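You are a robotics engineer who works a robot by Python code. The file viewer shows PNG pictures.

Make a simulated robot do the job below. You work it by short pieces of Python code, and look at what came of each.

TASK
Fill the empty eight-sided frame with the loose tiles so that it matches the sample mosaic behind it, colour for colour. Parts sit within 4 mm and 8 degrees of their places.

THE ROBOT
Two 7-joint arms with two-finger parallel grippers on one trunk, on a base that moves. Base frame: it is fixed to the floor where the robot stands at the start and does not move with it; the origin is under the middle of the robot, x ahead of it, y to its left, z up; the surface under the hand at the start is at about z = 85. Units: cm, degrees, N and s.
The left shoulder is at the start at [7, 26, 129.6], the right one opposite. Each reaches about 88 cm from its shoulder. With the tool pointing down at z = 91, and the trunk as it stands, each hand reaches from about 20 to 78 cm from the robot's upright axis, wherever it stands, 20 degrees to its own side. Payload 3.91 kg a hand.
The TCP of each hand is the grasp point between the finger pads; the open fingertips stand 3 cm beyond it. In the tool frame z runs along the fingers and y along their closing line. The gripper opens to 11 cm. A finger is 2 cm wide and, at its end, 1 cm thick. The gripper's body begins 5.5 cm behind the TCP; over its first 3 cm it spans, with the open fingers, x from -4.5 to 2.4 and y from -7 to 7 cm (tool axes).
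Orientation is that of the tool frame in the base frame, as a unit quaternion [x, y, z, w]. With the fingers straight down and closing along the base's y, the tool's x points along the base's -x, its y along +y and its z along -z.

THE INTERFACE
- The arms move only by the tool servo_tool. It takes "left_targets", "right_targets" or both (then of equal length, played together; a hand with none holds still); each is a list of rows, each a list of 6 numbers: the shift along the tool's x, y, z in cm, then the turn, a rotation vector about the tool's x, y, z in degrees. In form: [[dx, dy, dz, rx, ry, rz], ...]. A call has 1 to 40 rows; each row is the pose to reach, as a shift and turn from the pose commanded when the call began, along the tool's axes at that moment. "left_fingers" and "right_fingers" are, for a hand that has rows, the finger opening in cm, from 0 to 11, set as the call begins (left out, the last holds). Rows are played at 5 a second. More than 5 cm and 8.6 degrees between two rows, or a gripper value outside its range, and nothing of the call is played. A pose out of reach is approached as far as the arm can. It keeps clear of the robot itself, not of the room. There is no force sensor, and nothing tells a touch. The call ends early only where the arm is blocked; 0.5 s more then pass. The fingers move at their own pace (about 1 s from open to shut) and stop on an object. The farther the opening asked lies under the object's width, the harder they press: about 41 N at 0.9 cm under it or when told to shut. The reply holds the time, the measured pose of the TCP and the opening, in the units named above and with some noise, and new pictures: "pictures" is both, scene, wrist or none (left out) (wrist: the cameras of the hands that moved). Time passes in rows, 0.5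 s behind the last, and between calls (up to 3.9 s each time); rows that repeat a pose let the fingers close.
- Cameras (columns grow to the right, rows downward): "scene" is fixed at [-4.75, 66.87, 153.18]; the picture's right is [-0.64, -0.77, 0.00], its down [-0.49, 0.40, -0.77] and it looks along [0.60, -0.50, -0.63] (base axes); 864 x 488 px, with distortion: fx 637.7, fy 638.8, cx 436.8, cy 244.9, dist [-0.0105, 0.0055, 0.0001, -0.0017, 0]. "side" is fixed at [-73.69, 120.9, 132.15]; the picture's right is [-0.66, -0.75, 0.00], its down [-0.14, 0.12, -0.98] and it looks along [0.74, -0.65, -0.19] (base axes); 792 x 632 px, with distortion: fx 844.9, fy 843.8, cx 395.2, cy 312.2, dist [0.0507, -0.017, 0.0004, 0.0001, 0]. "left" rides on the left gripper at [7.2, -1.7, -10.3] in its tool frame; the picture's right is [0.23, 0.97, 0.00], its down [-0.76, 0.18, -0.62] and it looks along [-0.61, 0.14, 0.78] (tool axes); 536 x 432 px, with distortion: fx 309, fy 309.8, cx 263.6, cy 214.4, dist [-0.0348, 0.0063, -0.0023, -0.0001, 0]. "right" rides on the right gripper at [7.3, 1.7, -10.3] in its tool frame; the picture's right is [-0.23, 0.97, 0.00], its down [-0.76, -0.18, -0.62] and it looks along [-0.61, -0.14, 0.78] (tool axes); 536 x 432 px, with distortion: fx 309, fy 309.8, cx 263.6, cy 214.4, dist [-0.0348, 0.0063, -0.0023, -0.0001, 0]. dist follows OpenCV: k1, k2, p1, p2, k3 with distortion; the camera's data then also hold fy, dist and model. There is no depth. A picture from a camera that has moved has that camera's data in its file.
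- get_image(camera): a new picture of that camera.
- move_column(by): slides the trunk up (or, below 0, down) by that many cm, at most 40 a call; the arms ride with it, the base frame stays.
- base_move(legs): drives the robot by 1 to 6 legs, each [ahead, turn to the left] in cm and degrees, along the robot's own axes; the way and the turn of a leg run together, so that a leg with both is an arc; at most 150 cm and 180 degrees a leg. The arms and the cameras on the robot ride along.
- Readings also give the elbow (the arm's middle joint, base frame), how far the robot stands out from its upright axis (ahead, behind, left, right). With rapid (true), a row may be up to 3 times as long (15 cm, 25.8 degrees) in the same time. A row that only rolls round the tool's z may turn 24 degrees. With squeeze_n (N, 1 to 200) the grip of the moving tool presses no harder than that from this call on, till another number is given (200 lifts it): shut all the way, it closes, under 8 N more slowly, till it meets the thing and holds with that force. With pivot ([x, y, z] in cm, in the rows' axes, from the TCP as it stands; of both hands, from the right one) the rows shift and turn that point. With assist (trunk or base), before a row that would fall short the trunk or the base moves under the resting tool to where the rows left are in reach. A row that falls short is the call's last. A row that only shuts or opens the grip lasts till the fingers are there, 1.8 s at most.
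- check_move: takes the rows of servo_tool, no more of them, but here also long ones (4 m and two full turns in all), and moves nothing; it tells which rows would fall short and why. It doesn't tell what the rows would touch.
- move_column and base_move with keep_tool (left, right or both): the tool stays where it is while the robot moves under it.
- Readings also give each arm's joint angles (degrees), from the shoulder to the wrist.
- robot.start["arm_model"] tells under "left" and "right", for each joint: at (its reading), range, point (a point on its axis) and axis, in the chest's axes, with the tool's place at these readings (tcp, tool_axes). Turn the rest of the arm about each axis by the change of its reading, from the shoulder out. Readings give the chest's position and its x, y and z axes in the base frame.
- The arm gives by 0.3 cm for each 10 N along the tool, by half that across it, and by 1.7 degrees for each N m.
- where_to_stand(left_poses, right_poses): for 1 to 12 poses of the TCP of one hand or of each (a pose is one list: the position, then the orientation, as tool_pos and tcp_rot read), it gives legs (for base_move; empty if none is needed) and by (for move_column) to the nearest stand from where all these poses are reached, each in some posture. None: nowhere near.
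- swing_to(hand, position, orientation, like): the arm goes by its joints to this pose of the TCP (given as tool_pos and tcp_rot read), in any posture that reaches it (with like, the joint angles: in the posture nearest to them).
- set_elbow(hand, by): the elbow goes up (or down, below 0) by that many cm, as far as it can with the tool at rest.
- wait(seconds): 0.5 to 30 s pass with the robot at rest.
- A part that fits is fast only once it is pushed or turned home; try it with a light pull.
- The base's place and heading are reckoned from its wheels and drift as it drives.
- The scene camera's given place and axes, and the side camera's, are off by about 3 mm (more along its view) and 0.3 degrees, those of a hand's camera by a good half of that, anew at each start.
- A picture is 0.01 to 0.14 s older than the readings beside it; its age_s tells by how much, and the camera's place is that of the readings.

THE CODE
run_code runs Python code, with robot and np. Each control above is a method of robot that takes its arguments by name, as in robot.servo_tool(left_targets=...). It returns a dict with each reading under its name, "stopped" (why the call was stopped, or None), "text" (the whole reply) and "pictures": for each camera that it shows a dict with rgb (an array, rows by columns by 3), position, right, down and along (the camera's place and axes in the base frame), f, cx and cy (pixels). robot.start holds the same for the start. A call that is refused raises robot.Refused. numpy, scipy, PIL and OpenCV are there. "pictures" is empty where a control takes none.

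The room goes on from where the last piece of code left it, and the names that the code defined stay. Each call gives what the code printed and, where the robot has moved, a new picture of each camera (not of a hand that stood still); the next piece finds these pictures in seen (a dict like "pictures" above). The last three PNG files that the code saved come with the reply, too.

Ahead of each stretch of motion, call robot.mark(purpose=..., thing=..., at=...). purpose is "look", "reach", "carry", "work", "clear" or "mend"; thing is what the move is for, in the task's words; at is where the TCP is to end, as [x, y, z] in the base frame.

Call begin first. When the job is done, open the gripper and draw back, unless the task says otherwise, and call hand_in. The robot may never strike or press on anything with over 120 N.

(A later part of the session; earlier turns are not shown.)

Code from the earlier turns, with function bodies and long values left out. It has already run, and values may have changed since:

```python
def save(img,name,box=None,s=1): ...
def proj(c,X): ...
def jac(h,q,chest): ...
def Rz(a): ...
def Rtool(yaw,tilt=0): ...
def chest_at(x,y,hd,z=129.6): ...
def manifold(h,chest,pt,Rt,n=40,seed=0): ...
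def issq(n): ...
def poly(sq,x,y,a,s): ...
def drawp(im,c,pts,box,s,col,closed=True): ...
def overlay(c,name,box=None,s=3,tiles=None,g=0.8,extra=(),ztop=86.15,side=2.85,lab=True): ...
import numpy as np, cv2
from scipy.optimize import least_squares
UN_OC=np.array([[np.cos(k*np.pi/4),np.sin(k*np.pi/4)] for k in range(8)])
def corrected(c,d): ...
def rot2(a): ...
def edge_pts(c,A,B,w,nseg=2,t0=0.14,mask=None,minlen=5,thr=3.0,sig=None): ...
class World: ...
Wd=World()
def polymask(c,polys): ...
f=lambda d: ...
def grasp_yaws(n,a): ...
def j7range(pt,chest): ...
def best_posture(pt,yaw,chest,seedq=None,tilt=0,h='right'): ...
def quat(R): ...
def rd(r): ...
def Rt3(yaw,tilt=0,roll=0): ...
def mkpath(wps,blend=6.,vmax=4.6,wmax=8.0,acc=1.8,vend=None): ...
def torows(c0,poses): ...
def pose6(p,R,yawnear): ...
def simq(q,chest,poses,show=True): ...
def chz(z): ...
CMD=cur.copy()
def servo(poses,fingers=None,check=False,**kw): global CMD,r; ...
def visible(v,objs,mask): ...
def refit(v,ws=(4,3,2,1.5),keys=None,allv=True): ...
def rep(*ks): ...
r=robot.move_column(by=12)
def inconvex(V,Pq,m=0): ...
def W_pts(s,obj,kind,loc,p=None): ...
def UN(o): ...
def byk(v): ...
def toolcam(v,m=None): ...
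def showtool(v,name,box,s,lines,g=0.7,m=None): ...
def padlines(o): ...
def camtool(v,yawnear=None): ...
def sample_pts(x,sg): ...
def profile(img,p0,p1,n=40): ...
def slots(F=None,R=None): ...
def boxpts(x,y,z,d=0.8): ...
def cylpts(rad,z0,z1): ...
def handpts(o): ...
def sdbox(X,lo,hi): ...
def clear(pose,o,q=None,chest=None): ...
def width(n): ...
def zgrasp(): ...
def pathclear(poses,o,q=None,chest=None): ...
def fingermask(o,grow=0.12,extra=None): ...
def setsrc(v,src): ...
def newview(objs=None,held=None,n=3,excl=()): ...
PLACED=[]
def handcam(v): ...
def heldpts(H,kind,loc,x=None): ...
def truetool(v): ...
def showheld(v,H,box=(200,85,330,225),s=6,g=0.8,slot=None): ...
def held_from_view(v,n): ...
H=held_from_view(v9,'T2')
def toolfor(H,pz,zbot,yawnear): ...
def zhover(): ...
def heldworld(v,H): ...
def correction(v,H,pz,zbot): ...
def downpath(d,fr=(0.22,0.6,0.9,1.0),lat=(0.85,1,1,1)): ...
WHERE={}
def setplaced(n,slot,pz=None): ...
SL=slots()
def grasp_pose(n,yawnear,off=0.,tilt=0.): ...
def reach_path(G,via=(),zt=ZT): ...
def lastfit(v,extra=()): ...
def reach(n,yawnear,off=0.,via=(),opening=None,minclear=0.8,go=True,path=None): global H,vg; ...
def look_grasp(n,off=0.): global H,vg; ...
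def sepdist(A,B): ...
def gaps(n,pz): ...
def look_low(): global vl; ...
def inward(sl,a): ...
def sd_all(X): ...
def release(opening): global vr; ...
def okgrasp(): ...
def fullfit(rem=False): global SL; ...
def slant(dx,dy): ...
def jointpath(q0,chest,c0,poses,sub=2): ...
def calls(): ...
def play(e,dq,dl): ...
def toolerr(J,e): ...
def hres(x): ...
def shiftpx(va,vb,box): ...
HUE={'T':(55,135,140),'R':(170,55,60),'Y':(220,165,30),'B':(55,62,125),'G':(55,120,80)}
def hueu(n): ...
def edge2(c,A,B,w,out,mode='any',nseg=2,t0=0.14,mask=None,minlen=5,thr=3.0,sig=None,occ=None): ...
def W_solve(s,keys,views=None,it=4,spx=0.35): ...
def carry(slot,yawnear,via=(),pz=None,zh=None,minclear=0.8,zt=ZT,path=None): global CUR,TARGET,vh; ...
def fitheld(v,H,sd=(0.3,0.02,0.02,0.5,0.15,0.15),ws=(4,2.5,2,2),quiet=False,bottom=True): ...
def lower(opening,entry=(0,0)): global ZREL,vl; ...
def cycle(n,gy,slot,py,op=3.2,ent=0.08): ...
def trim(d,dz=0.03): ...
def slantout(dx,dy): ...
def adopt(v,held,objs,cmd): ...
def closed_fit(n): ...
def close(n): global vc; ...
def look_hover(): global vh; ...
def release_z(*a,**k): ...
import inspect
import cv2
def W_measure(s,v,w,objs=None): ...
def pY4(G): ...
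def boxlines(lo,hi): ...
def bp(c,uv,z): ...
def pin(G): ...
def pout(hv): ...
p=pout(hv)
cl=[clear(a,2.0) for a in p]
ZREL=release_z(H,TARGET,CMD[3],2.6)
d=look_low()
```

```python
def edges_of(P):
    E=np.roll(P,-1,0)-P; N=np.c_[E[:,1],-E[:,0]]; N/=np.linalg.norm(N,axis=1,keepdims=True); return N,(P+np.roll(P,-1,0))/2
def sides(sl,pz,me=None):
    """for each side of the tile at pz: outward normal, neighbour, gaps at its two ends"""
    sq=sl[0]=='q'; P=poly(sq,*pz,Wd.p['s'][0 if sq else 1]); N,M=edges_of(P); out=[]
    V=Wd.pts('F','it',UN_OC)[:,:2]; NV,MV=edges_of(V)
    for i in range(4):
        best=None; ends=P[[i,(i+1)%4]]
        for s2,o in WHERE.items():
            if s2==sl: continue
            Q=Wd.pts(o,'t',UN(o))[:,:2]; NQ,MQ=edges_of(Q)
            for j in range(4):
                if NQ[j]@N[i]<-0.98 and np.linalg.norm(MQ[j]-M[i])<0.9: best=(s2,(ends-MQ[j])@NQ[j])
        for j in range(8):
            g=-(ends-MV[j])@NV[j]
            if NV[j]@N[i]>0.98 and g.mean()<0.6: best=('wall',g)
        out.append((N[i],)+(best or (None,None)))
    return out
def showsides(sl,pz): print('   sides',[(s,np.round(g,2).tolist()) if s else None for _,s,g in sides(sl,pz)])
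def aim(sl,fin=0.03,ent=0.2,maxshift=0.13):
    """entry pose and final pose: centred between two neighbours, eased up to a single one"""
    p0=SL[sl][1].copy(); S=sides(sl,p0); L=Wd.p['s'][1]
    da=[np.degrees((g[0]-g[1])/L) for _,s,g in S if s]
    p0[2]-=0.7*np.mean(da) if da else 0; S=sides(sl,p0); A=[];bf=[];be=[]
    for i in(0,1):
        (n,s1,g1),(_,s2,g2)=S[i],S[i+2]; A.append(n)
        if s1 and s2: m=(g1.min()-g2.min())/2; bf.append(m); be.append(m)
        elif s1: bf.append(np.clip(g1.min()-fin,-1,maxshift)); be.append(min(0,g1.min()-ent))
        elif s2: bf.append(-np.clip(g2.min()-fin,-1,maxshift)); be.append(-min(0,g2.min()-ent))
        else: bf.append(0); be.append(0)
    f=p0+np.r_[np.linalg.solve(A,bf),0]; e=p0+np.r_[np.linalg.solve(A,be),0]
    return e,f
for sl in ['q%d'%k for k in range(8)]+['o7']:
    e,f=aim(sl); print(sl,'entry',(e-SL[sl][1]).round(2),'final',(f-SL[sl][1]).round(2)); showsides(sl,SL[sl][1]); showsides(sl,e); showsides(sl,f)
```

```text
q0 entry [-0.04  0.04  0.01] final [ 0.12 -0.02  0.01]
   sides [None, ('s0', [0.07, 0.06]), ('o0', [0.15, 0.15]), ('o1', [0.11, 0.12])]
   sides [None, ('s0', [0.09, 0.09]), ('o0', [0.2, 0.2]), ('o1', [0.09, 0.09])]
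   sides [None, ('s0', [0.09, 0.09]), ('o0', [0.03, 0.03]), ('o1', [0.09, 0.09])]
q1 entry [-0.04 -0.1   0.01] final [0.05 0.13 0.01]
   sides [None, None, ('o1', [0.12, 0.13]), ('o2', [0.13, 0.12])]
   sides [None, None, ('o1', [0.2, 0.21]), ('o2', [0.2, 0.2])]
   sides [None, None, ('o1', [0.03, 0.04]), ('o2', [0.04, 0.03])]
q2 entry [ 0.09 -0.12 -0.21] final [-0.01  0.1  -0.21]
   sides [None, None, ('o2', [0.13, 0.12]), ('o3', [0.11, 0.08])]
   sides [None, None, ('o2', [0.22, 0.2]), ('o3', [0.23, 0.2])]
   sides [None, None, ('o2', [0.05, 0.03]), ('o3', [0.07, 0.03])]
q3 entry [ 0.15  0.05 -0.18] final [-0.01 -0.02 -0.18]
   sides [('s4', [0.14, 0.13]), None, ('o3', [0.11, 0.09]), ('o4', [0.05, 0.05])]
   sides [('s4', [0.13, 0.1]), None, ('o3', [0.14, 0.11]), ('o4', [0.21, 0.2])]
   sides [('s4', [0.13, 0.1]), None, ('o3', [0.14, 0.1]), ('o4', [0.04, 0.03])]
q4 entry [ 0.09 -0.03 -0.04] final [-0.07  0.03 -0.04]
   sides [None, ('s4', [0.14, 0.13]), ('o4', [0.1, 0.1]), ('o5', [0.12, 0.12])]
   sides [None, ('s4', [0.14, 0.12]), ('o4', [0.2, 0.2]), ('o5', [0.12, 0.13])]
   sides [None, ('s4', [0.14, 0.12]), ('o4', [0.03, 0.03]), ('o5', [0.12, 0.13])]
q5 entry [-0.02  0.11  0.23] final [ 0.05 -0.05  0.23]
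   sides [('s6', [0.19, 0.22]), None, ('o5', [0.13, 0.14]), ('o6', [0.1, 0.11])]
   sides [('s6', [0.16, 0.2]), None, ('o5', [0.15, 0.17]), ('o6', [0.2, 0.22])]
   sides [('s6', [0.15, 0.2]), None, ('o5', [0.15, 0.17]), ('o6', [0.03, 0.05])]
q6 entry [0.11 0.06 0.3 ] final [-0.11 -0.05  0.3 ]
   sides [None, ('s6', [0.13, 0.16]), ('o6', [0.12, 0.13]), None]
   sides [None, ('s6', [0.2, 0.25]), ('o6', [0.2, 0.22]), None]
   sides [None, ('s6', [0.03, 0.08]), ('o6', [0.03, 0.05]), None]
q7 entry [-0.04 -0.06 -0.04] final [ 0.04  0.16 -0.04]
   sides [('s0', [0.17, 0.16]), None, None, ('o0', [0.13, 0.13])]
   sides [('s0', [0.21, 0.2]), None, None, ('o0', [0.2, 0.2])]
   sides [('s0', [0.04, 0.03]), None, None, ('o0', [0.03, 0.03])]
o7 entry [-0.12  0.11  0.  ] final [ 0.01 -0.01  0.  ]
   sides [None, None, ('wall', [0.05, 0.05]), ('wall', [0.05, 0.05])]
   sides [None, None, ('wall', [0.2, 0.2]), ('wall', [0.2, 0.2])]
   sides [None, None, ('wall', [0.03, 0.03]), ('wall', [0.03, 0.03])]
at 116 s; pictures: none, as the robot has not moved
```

```python
src=inspect.getsource(aim).replace("p0[2]-=0.7","p0[2]+=0.7"); exec(src)
for sl in('q2','q5'):
    e,f=aim(sl); showsides(sl,f)
E=[(v['id'],v['cmd'][2],truetool(v)[0]-v['cmd'][:3]) for v in Wd.views if 'cmd' in v and np.linalg.norm(v['cmd'][:2]-Wd.p['F'][:2])<8]
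hov=np.array([e for i,z,e in E if z>90.8]); low=np.array([e for i,z,e in E if z<90.8]); print(hov.mean(0),hov.std(0),low.mean(0),low.std(0))
LOWM=low.mean(0); HOVM=hov.mean(0)
def insert(final,opening):
    global ZREL,TARGET
    entry=TARGET.copy(); TARGET=np.array(final)
    ZREL=release_z(H,TARGET,CMD[3],opening); top=Wd.p['fz'][1]+Wd.p['h'][0]
    dv=correction(vh,H,entry,top); ff=toolfor(H,entry,top,CMD[3])-CMD
    eh=ff-dv; pred=np.r_[np.array([.4,.6,.3])*eh[:3]+np.array([.6,.4,.7])*LOWM,0.7*eh[3],0,0]
    print('drop %.2f'%(ZREL-Wd.p['fz'][1]),'hover err',eh[:4],'pred',pred[:4]); assert np.abs(eh[:3]).max()<0.3
    A=toolfor(H,entry,top,CMD[3])-pred; B=toolfor(H,TARGET,ZREL,CMD[3])-pred; dz=np.array([0,0,1.,0,0,0])
    p=[A+0.2*dz,A-0.03*dz,A-0.28*dz,np.r_[(A[:2]+B[:2])/2,0.3*(A[2]-0.28)+0.7*B[2],B[3:]],B,B]
    servo(p); assert r['stopped'] is None
    d=look_low(); hw,_=heldworld(vl,H); showsides(CUR,hw[[0,1,3]]); return d
def look_low():
    global vl
    vl=newview(held=H); lastfit(vl,PLACED[-1:]); pt,RH=truetool(vl); print('true-cmd',pt-CMD[:3])
    x=H['x'].copy(); M=H['M']; fitheld(vl,H,quiet=True); H['x2']=H['x'].copy(); print('in-hand vs hover',np.array2string(H['x2']-H['x1'],precision=3)); H['x']=x
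    d=correction(vl,H,TARGET,ZREL)
    ex=[np.c_[poly(issq(H['n']),*TARGET,Wd.p['s'][1]),np.full(4,ZREL+Wd.p['h'][0])]]
    Wd.show(vl,'a.png',(0,0,536,290),3,extra=ex); save(np.concatenate([showheld(vh,dict(H,M=[]),s=5),showheld(vl,dict(H,M=[]),s=5)],1),'b.png')
    return d
HBIAS=np.r_[(HOVM+LOWM)/2,0.1,0,0]; LBIAS=np.r_[LOWM,0.1,0,0]
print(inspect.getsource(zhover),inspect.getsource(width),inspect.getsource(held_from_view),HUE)
p=reach('B2',95,go=False)
```

```text
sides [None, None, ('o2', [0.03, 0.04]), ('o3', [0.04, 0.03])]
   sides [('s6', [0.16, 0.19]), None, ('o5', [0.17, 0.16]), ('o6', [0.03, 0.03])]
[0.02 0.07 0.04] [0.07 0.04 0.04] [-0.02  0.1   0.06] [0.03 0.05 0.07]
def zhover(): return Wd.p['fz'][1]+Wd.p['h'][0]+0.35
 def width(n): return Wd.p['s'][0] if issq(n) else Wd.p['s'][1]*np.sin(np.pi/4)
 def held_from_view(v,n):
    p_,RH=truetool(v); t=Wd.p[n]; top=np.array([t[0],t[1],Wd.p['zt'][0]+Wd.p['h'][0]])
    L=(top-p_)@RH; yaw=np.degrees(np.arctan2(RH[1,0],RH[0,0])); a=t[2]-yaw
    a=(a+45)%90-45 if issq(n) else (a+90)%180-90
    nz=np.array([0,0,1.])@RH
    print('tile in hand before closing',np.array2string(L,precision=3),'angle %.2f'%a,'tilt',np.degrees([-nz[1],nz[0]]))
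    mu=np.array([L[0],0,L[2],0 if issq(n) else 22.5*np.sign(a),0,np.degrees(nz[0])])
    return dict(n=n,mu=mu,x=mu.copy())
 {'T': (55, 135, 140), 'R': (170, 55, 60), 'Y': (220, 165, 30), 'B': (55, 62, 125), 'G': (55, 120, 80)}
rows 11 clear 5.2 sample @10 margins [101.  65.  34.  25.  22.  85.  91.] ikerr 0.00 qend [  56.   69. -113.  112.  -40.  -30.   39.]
at 116 s; pictures: none, as the robot has not moved
```

```python
def liftout(h=1.6):
    servo([CMD+[0,0,h*0.45,0,0,0],CMD+[0,0,h,0,0,0]])
liftout()
reach('B2',95); assert okgrasp()
close('B2')
ENT,FIN=aim('q2'); carry('q2',70,pz=ENT); hw,_=heldworld(vh,H); showsides('q2',hw[[0,1,3]])
```

```text
t 117.2 stopped None n 2 meas [56.58 11.7  91.44 69.48  0.03 -0.16] err [ 0.1   0.11  0.03  0.03  0.03 -0.16] open 2.56 
   q [67.3, 41.9, -104.2, 92.2, -61.0, -17.7, 79.7] elbow [48.69, -7.23, 129.66] chest z 141.87
rows 11 clear 5.2 sample @10 margins [101.  65.  34.  25.  21.  85.  92.] ikerr 0.00 qend [  56.   69. -113.  112.  -40.  -30.   38.]
t 119.9 stopped None n 11 meas [40.34 -3.66 89.01 94.94 -0.08  0.08] err [ 0.03  0.06  0.11  0.16 -0.08  0.08] open 4.08 
   q [56.3, 68.9, -113.7, 112.4, -39.4, -29.6, 38.4] elbow [36.26, -21.1, 131.64] chest z 141.8
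view 63 n 20 res 0.82 vcorr [-0.06 -0.01 -0.03  0.   -0.06 -0.  ]
true-cmd [0.1  0.02 0.13]
tile in hand before closing [ 0.047  0.122 -2.762] angle -0.04 tilt [0.13 0.02]
depth 0.24 OK
t 120.7 stopped None n 1 meas [40.38 -3.53 88.86 94.94 -0.08  0.08] err [ 0.07  0.19 -0.04  0.16 -0.08  0.08] open 2.87 
   q [56.2, 68.8, -113.7, 112.4, -39.4, -29.7, 38.4] elbow [36.55, -20.82, 131.91] chest z 141.8
settle while closing [0. 0. 0.] n 0 ['F']
mu [ 0.047  0.012 -2.762  0.     0.     0.018]
held [ 0.101  0.012 -2.729 -0.112  0.004 -0.165] n 24 rms 1.31
rows 15 clear 5.2 sample @0 margins [100.  56.  34.  24.  17.  85.  79.] ikerr 0.00 qend [  67.   33. -105.   95.  -64.  -21.   90.]
t 124.0 stopped None n 15 meas [54.06 18.79 91.21 70.21 -0.12  0.23] err [-0.12  0.04 -0.08  0.23 -0.12  0.23] open 2.87 
   q [67.4, 33.4, -104.9, 95.2, -63.7, -21.3, 90.3] elbow [50.5, -2.09, 128.35] chest z 141.8
view 65 n 99 res 0.17 vcorr [-0.14  0.09 -0.06 -0.03  0.17  0.04]
held [ 0.089  0.012 -2.756 -0.021  0.007 -0.05 ] n 18 rms 0.95
in-hand change [-0.012  0.    -0.027  0.091]
true-cmd [-0.01  0.01  0.03]
tile [54.2   18.868 87.449 70.232] tilt [-0.19 -0.23] -> d [ 0.002  0.064 -1.445 -0.262]
   sides [('o3', [0.23, 0.23]), None, None, ('o2', [0.25, 0.27])]
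at 124 s; pictures: scene, right, side, a.png, b.png
```

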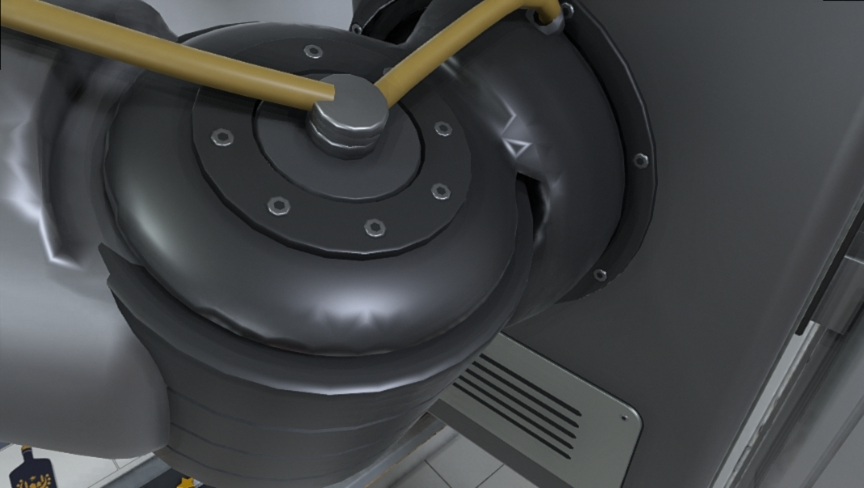

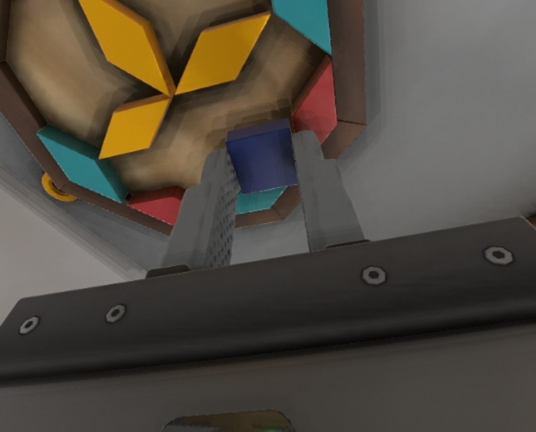

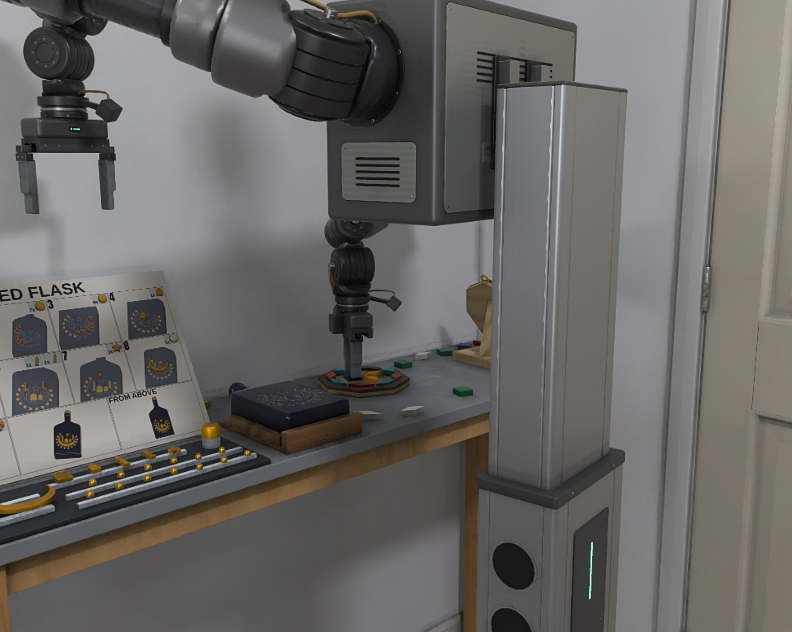

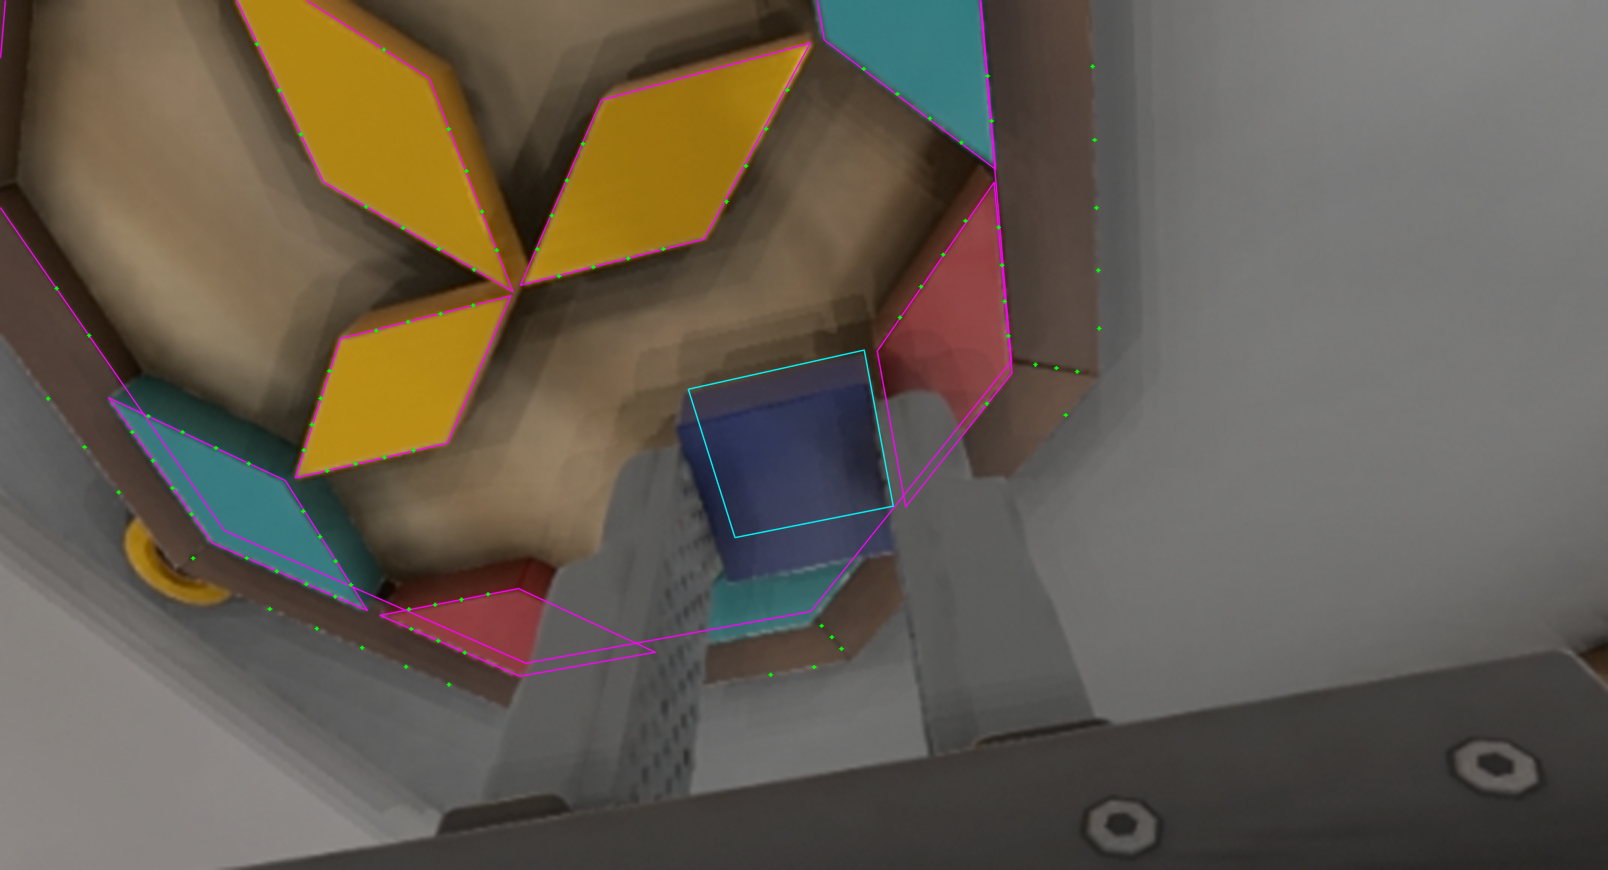

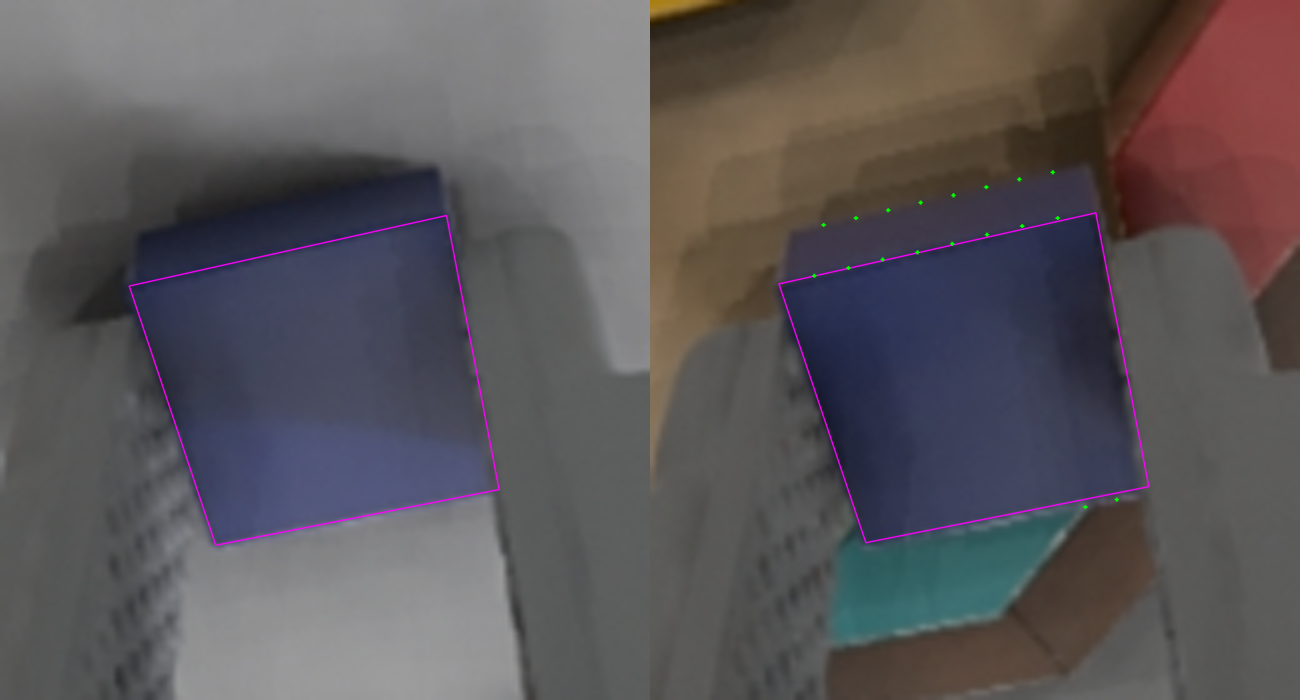

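```python
def fitheld(v,H,sd=None,ws=(4,2.5,2,2),quiet=False,bottom=True):
    sd=sd or (0.3,0.02,H.get('sz',0.02),0.5,0.15,0.15)
    c=handcam(v); c.pop('f32',None); U=UN(H['n']); mu=np.array(H['mu']); x=mu.copy(); C=c['position']; n=H['n']
    o=v['rd']['right_opening']; m=np.zeros((432,536),np.uint8); ct=toolcam(v)
    for sg in(1,-1):
        X=np.array([[a,sg*b,cc] for a in(-1,1) for b in(o/2,o/2+1.2) for cc in(-4,3)]); cv2.fillConvexPoly(m,cv2.convexHull(np.round(proj(ct,X)).astype(np.int32)),1)
    m=m>0
    for w in ws:
        Pt=heldpts(H,'t',U,x);Pb=heldpts(H,'b',U,x); M=[]
        for i in range(4):
            j=(i+1)%4; e=Pt[j]-Pt[i]; nrm=np.array([e[1],-e[0],0]); nrm/=np.linalg.norm(nrm); front=nrm@(C-Pt[i])>0; side=abs(nrm[1])>0.95
            if issq(n):
                if side: continue
                ks=[('t','any',0.8 if front else 0.45,min(w,2.5) if front else w)]
            else: ks=[('t','hue'+n[0],0.6 if (side or front) else 0.35,min(w,2.5) if front else w)]
            if front and not side and bottom: ks.append(('b','any',0.7,min(w,2.5)))
            for k,md,sg,ww in ks:
                Pp=Pt if k=='t' else Pb
                for t,uv,nn,mm in edge2(c,Pp[i],Pp[j],ww,nrm,md,8,0.06,m,thr=2.0): M.append((k,U[i]+t*(U[j]-U[i]),uv,nn,sg))
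        def f(x):
            rr=np.array([(proj(c,heldpts(H,k,[loc],x))[0]-uv)@nn/sg for k,loc,uv,nn,sg in M])
            return np.r_[np.sign(rr)*np.sqrt(4*np.log1p(rr**2/4)),(x-mu)/np.array(sd)]
        x=least_squares(f,x).x
    H['x']=x; H['M']=M; H['res']=f(x)[:-6]
    if not quiet: print('held',np.array2string(x,precision=3),'n',len(M),'rms %.2f'%np.sqrt((H['res']**2).mean()))
    return x
ims=[]
for v in (vg,vc,vh):
    h=dict(H); h['mu']=H['mu'].copy()
    if v is vg: h['mu'][1]=0.12
    fitheld(v,h,sd=(0.3,0.02,0.5,0.5,0.15,0.15)); print(h['res'].round(1)); ims.append(showheld(v,h,s=5))
save(np.concatenate(ims,1),'b.png')
```

```text
held [ 0.119  0.12  -2.876  0.124 -0.001  0.021] n 24 rms 0.62
[-0.3 -0.1 -0.2 -0.   0.1 -0.1  0.3  0.5 -1.1 -1.7  0.7  0.5  0.8  0.8  0.3 -1.4 -0.   0.2  0.2  0.2  0.1  0.  -0.2 -0.5]
held [ 0.104  0.012 -2.711 -0.094  0.005  0.072] n 24 rms 0.80
[ 0.5  0.2  0.4  0.4  0.4  0.8  1.   0.9 -1.  -1.4  1.2  1.6 -1.3 -1.  -1.1 -0.9 -0.2  0.2  0.2  0.1  0.3  0.3 -0.1 -0.4]
held [ 0.055  0.012 -2.677  0.115 -0.005 -0.016] n 24 rms 0.29
[-0.3 -0.6 -0.4 -0.4 -0.6 -0.2 -0.2 -0.1  0.3  0.1  0.2  0.3  0.2  0.3  0.4  0.2 -0.1 -0.  -0.1 -0.4  0.1  0.3  0.2 -0.2]
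at 124 s; pictures: b.png
```

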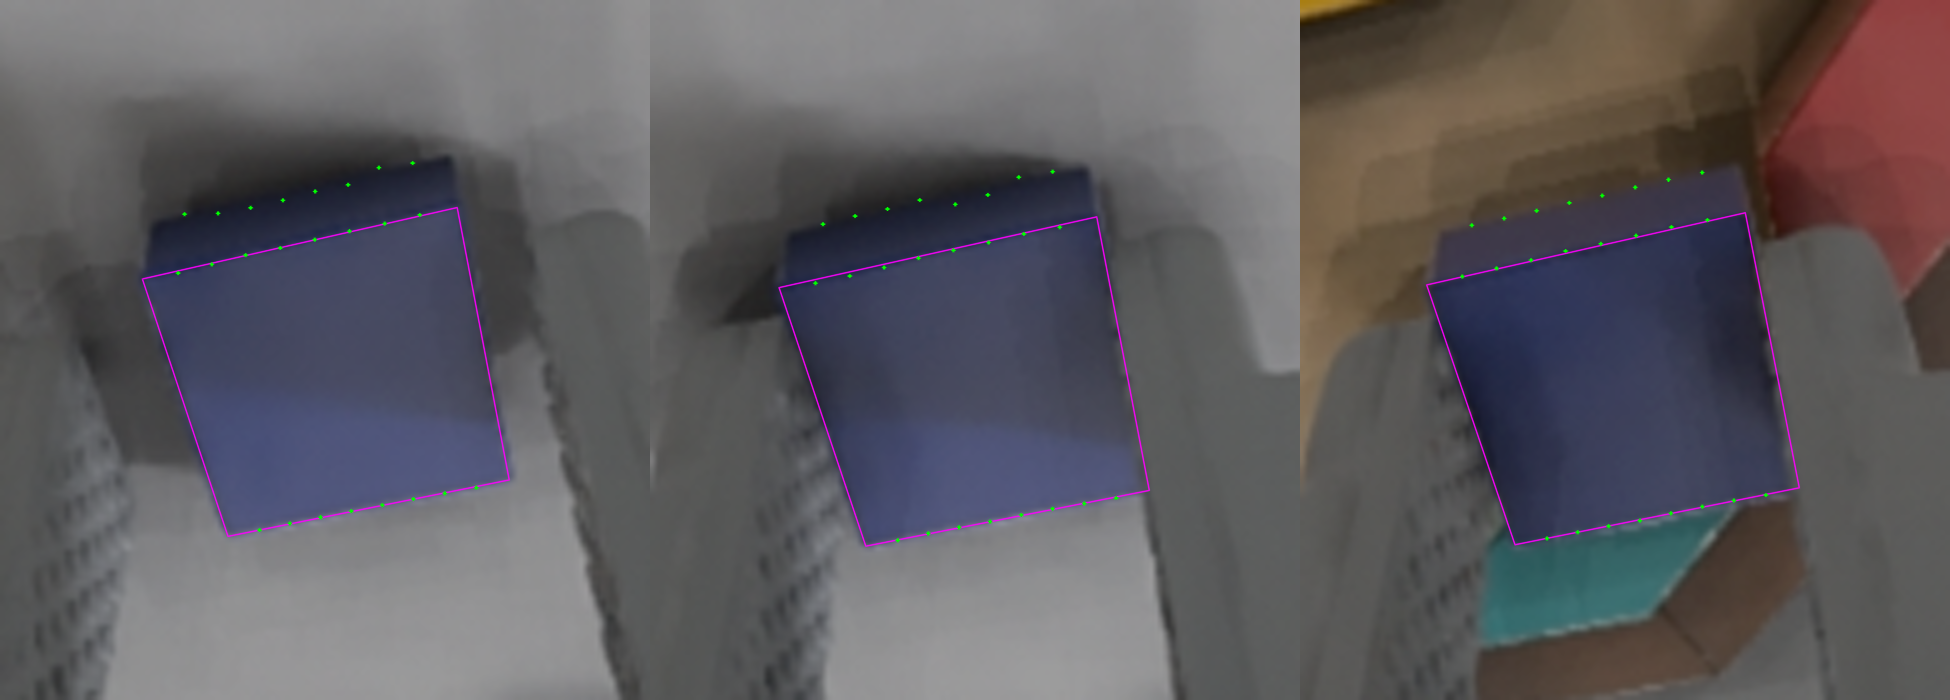

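```python
def closed_fit(n):
    adopt(vc,H,[o for o in vg['objs'] if o!=n],vg['cmd'])
    pg,Rg=truetool(vg)
    for k in('position','right','down','along'): vc[k]=np.array(vg[k])
    k='v_%d'%vc['id']; Wd.set(k,Wd.p['v_%d'%vg['id']],[0.07]*3+[0.05]*3)
    for w in(3,2,1.5): Wd.measure(vc,w); Wd.solve([k],it=1)
    pc,Rc_=truetool(vc); nres=len(Wd.vres(vc,Wd.p)); dzr=vc['rd']['right_tool_pos'][2]-vg['rd']['right_tool_pos'][2]
    print('settle while closing',np.array2string(pc-pg,precision=3),'n',nres,vc['objs'],'read dz %.2f'%dzr)
    L=(np.r_[Wd.p[n][:2],Wd.p['zt'][0]+Wd.p['h'][0]]-pc)@Rc_
    Wd.meas[vc['id']]={}; vc['objs']=[]
    H['mu'][0]=L[0]; H['mu'][2]=L[2]; H['mu'][1]=0.012; H['sz']=0.04
    if nres<10:
        hg=dict(H,mu=H['mu'].copy()); hg['mu'][1]=L[1]; hc=dict(H,mu=H['mu'].copy()); sd=(0.3,0.02,0.5,0.5,0.15,0.15)
        dd=fitheld(vc,hc,sd=sd,quiet=True)[2]-fitheld(vg,hg,sd=sd,quiet=True)[2]; print('size says %.2f'%dd)
        H['mu'][2]+=np.clip(0.4*dd-0.5*dzr,-0.15,0.15); H['sz']=0.06
    print('mu',np.array2string(H['mu'],precision=3))
    fitheld(vc,H); H['x0']=H['x'].copy()
H['mu'][2]=-2.62; H['sz']=0.06; fitheld(vh,H); H['x0']=H['x'].copy(); H['x1']=H['x'].copy()
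d=insert(FIN,3.6)
```

```text
held [ 0.042  0.012 -2.651  0.118 -0.005 -0.004] n 24 rms 0.31
tile [54.181 18.816 87.539 70.416] tilt [-0.17 -0.13] -> d [ 0.021  0.116 -0.409 -0.447]
drop 0.44 hover err [0.   0.02 0.03 0.32] pred [-0.01  0.05  0.05  0.22]
t 125.3 stopped None n 6 meas [54.23 19.11 90.09 69.64 -0.06  0.32] err [ 0.12  0.05 -0.08  0.01 -0.06  0.32] open 2.87 
   q [66.1, 32.6, -105.0, 93.1, -62.4, -21.7, 89.4] elbow [50.43, -1.73, 127.32] chest z 141.8
view 66 n 96 res 0.17 vcorr [-0.05 -0.07 -0.11  0.06  0.27  0.01]
true-cmd [ 0.04 -0.06 -0.04]
in-hand vs hover [ 0.059  0.    -0.066 -0.15   0.005  0.047]
tile [54.164 19.046 86.351 69.899] tilt [-0.14 -0.05] -> d [-0.063  0.104  0.091  0.071]
   sides [('o3', [0.14, 0.12]), None, None, ('o2', [0.11, 0.11])]
at 125 s; pictures: scene, right, side, a.png, b.png
```

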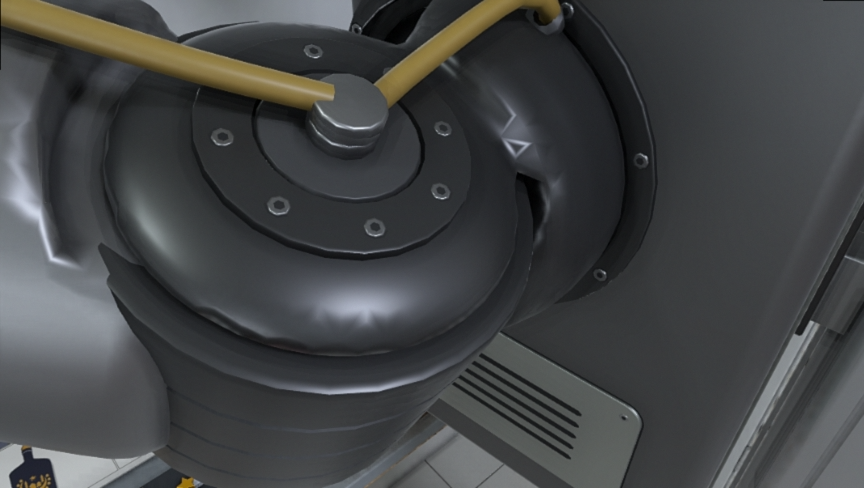

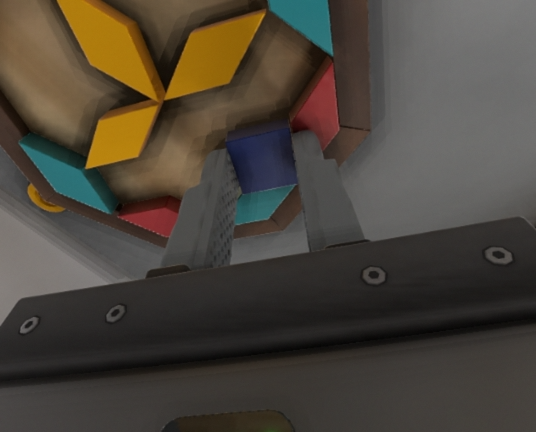

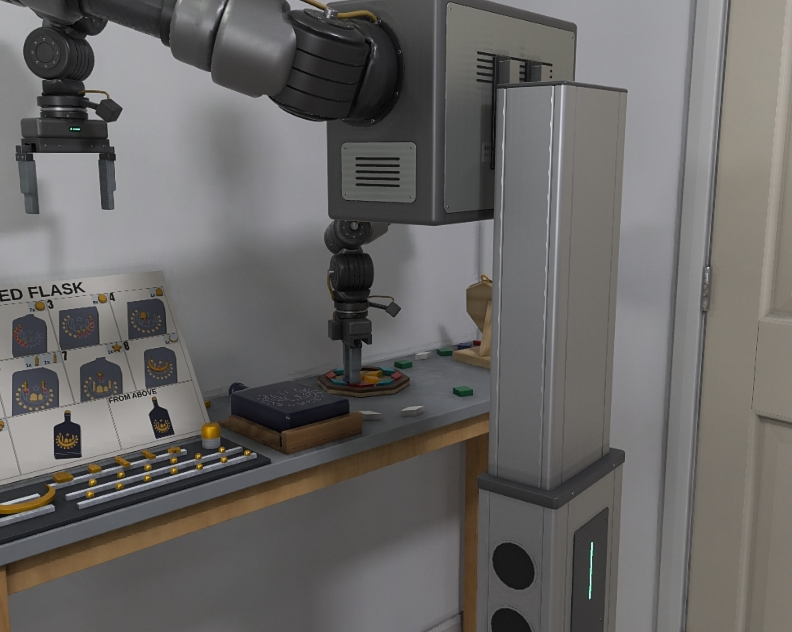

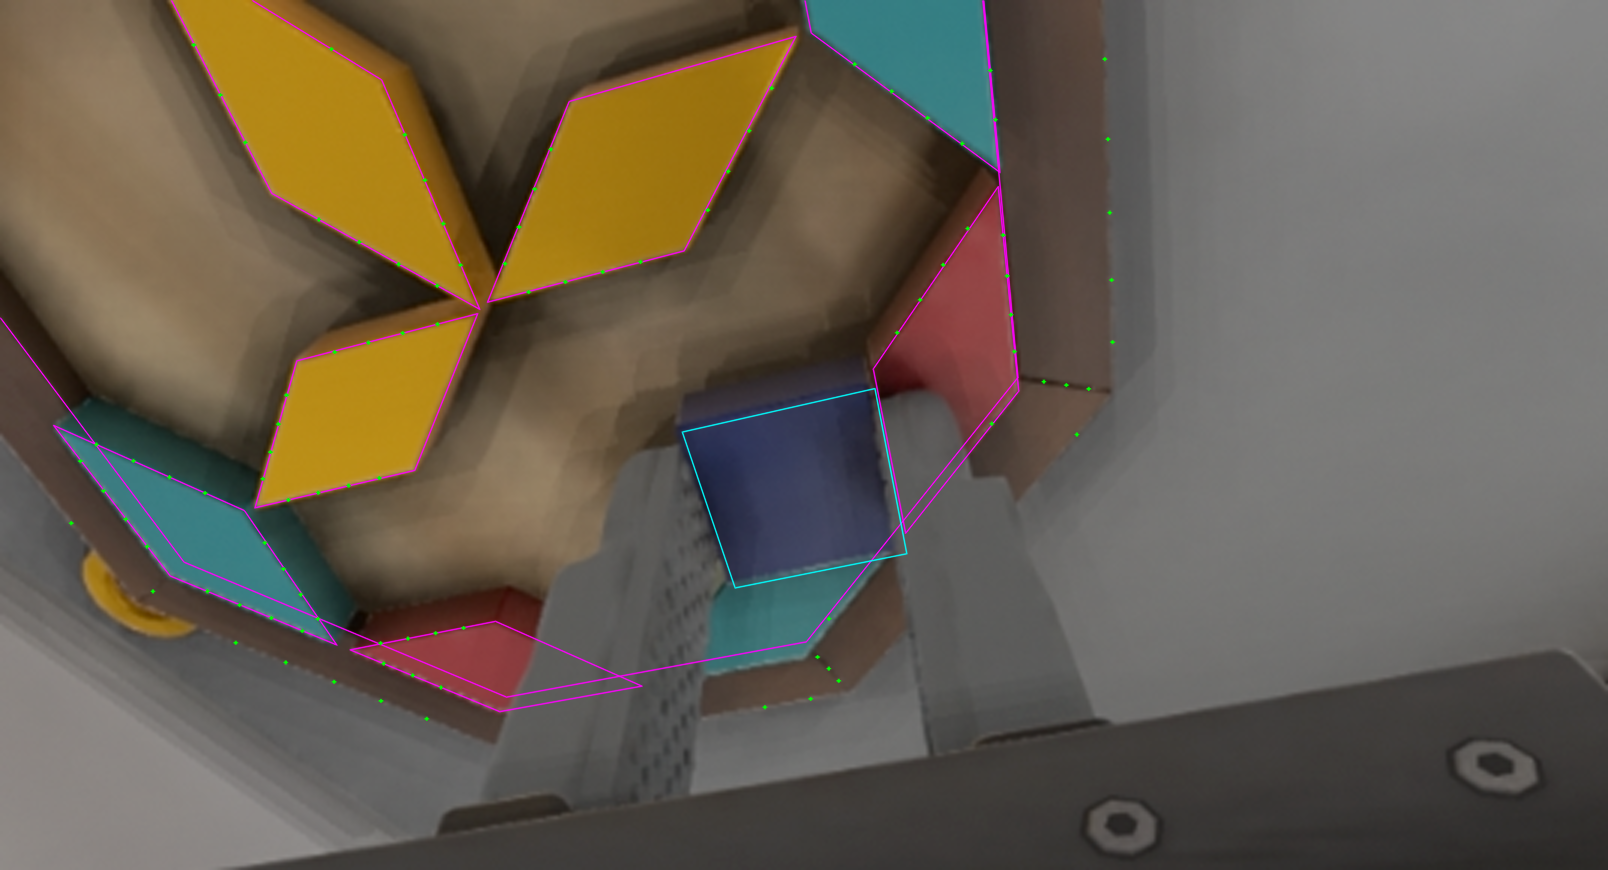

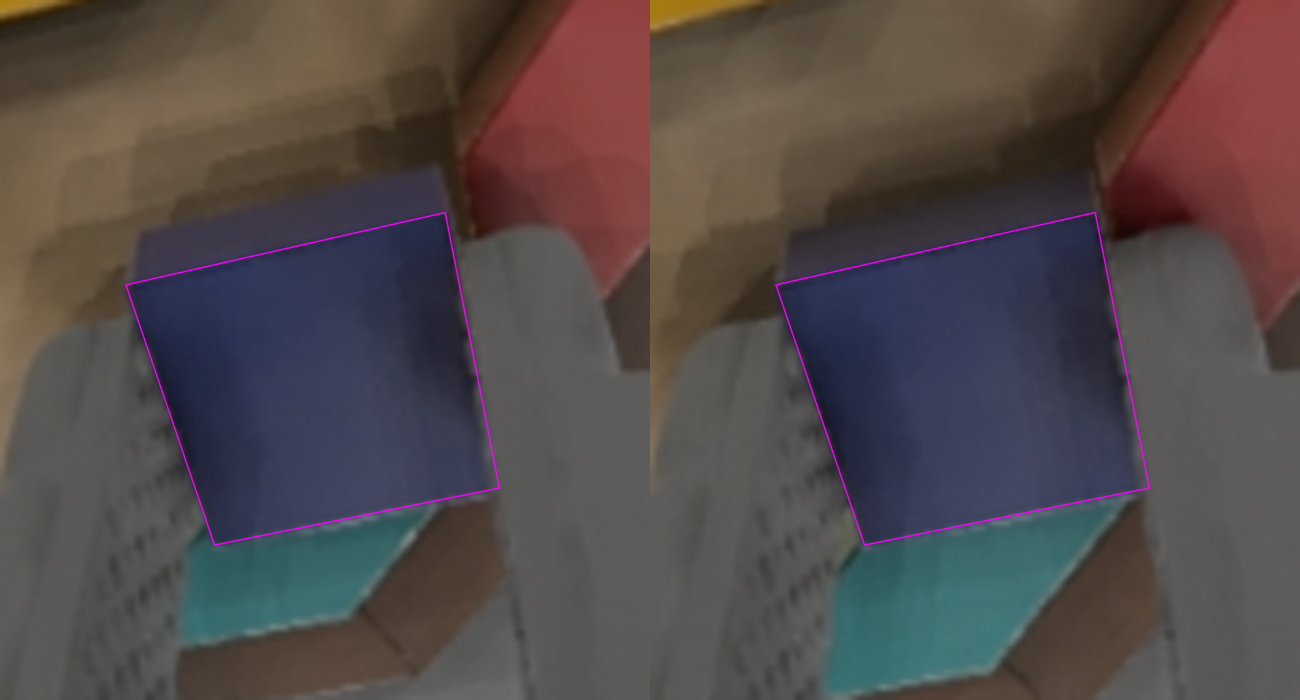

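```python
d=trim(np.array([-0.05,0.08,0,0]),0.08); hw,_=heldworld(vl,H); showsides(CUR,hw[[0,1,3]])
```

```text
t 126.0 stopped None n 3 meas [54.02 19.1  90.14 69.64 -0.09  0.48] err [-0.04 -0.04 -0.11  0.01 -0.09  0.48] open 2.87 
   q [66.2, 32.6, -105.0, 93.5, -62.7, -21.9, 90.0] elbow [50.43, -1.73, 127.32] chest z 141.8
view 67 n 99 res 0.19 vcorr [-0.16  0.02 -0.08  0.04  0.09  0.22]
true-cmd [ 0.05 -0.14 -0.04]
in-hand vs hover [ 0.054  0.    -0.062 -0.09   0.004  0.054]
tile [54.131 19.035 86.431 69.663] tilt [-0.26  0.01] -> d [-0.031  0.115  0.011  0.306]
   sides [('o3', [0.12, 0.09]), None, None, ('o2', [0.14, 0.13])]
at 126 s; pictures: scene, side, a.png, b.png
```

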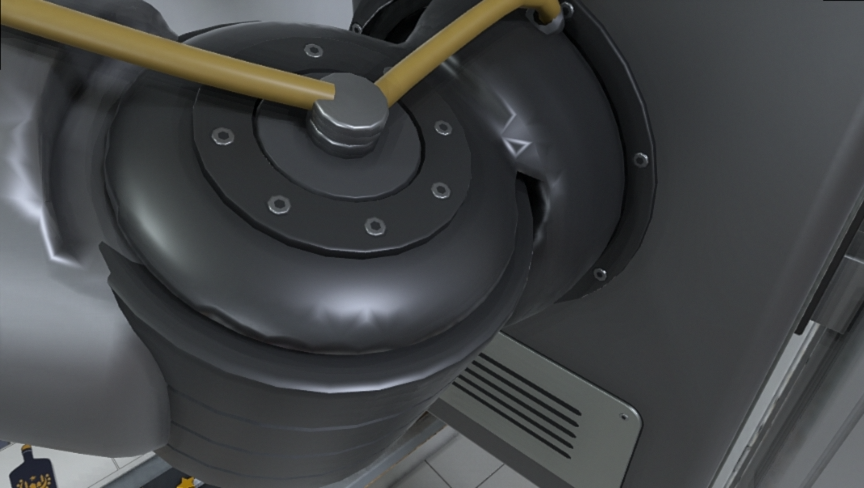

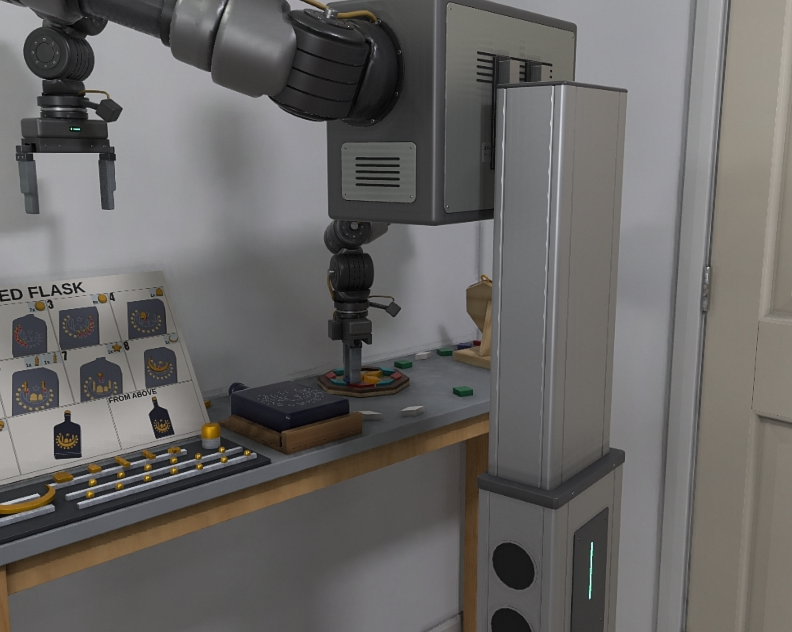

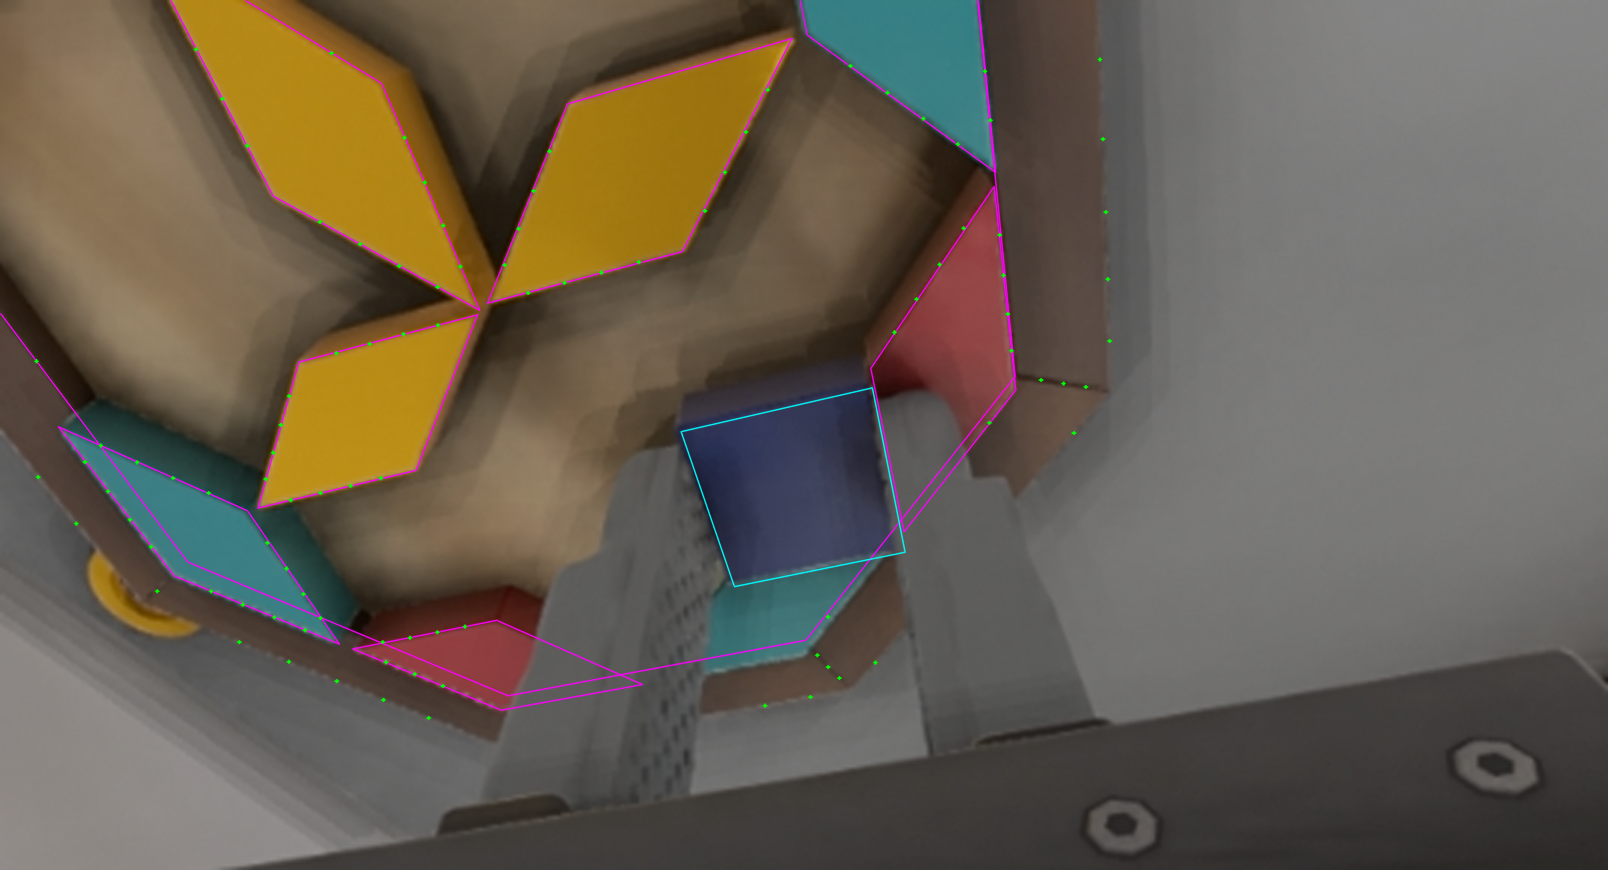

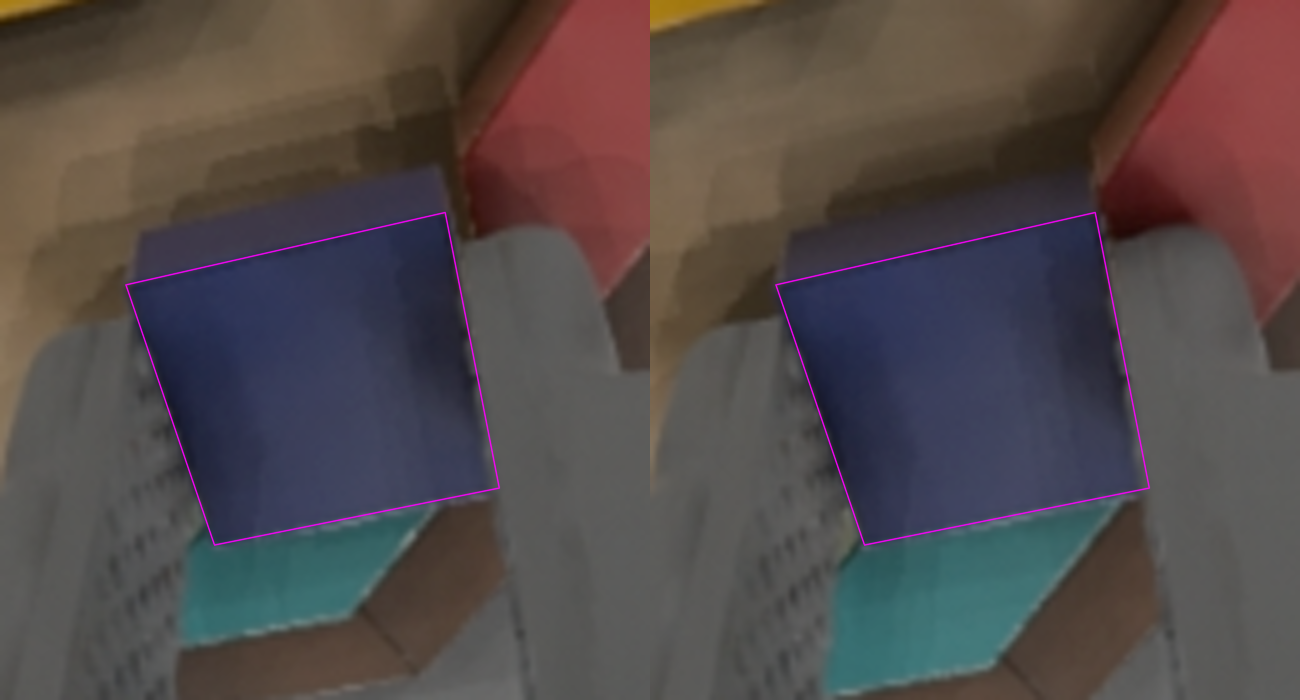

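```python
release(3.7); showsides('q2',Wd.p['B2f']); pt,RH=truetool(vr); print('true-cmd',pt-CMD[:3])
save(np.concatenate([cv2.resize(u['rgb'][110:240,210:340],None,fx=6,fy=6,interpolation=cv2.INTER_CUBIC) for u in(vl,vr)],1),'b.png')
```

```text
t 126.8 stopped None n 1 meas [54.09 19.23 90.39 69.64 -0.22  0.29] err [ 0.03  0.09  0.14  0.01 -0.22  0.29] open 3.73 
   q [66.3, 32.6, -105.0, 93.6, -62.8, -21.9, 90.0] elbow [50.54, -1.39, 127.69] chest z 141.8
view 68 n 106 res 0.22 vcorr [-0.1  -0.14 -0.02  0.13 -0.11  0.02]
placed B2f q2 moved at release [ 0.022 -0.029  0.124] off slot [ 0.03  -0.035  0.029] {'o2': np.float64(0.148), 'o3': np.float64(0.124), 'wall': [0.146, 2.233]}
   sides [None, None, ('o2', [0.15, 0.15]), ('o3', [0.15, 0.12])]
true-cmd [ 0.06 -0.1   0.05]
at 127 s; pictures: scene, right, side, c.png, b.png
```

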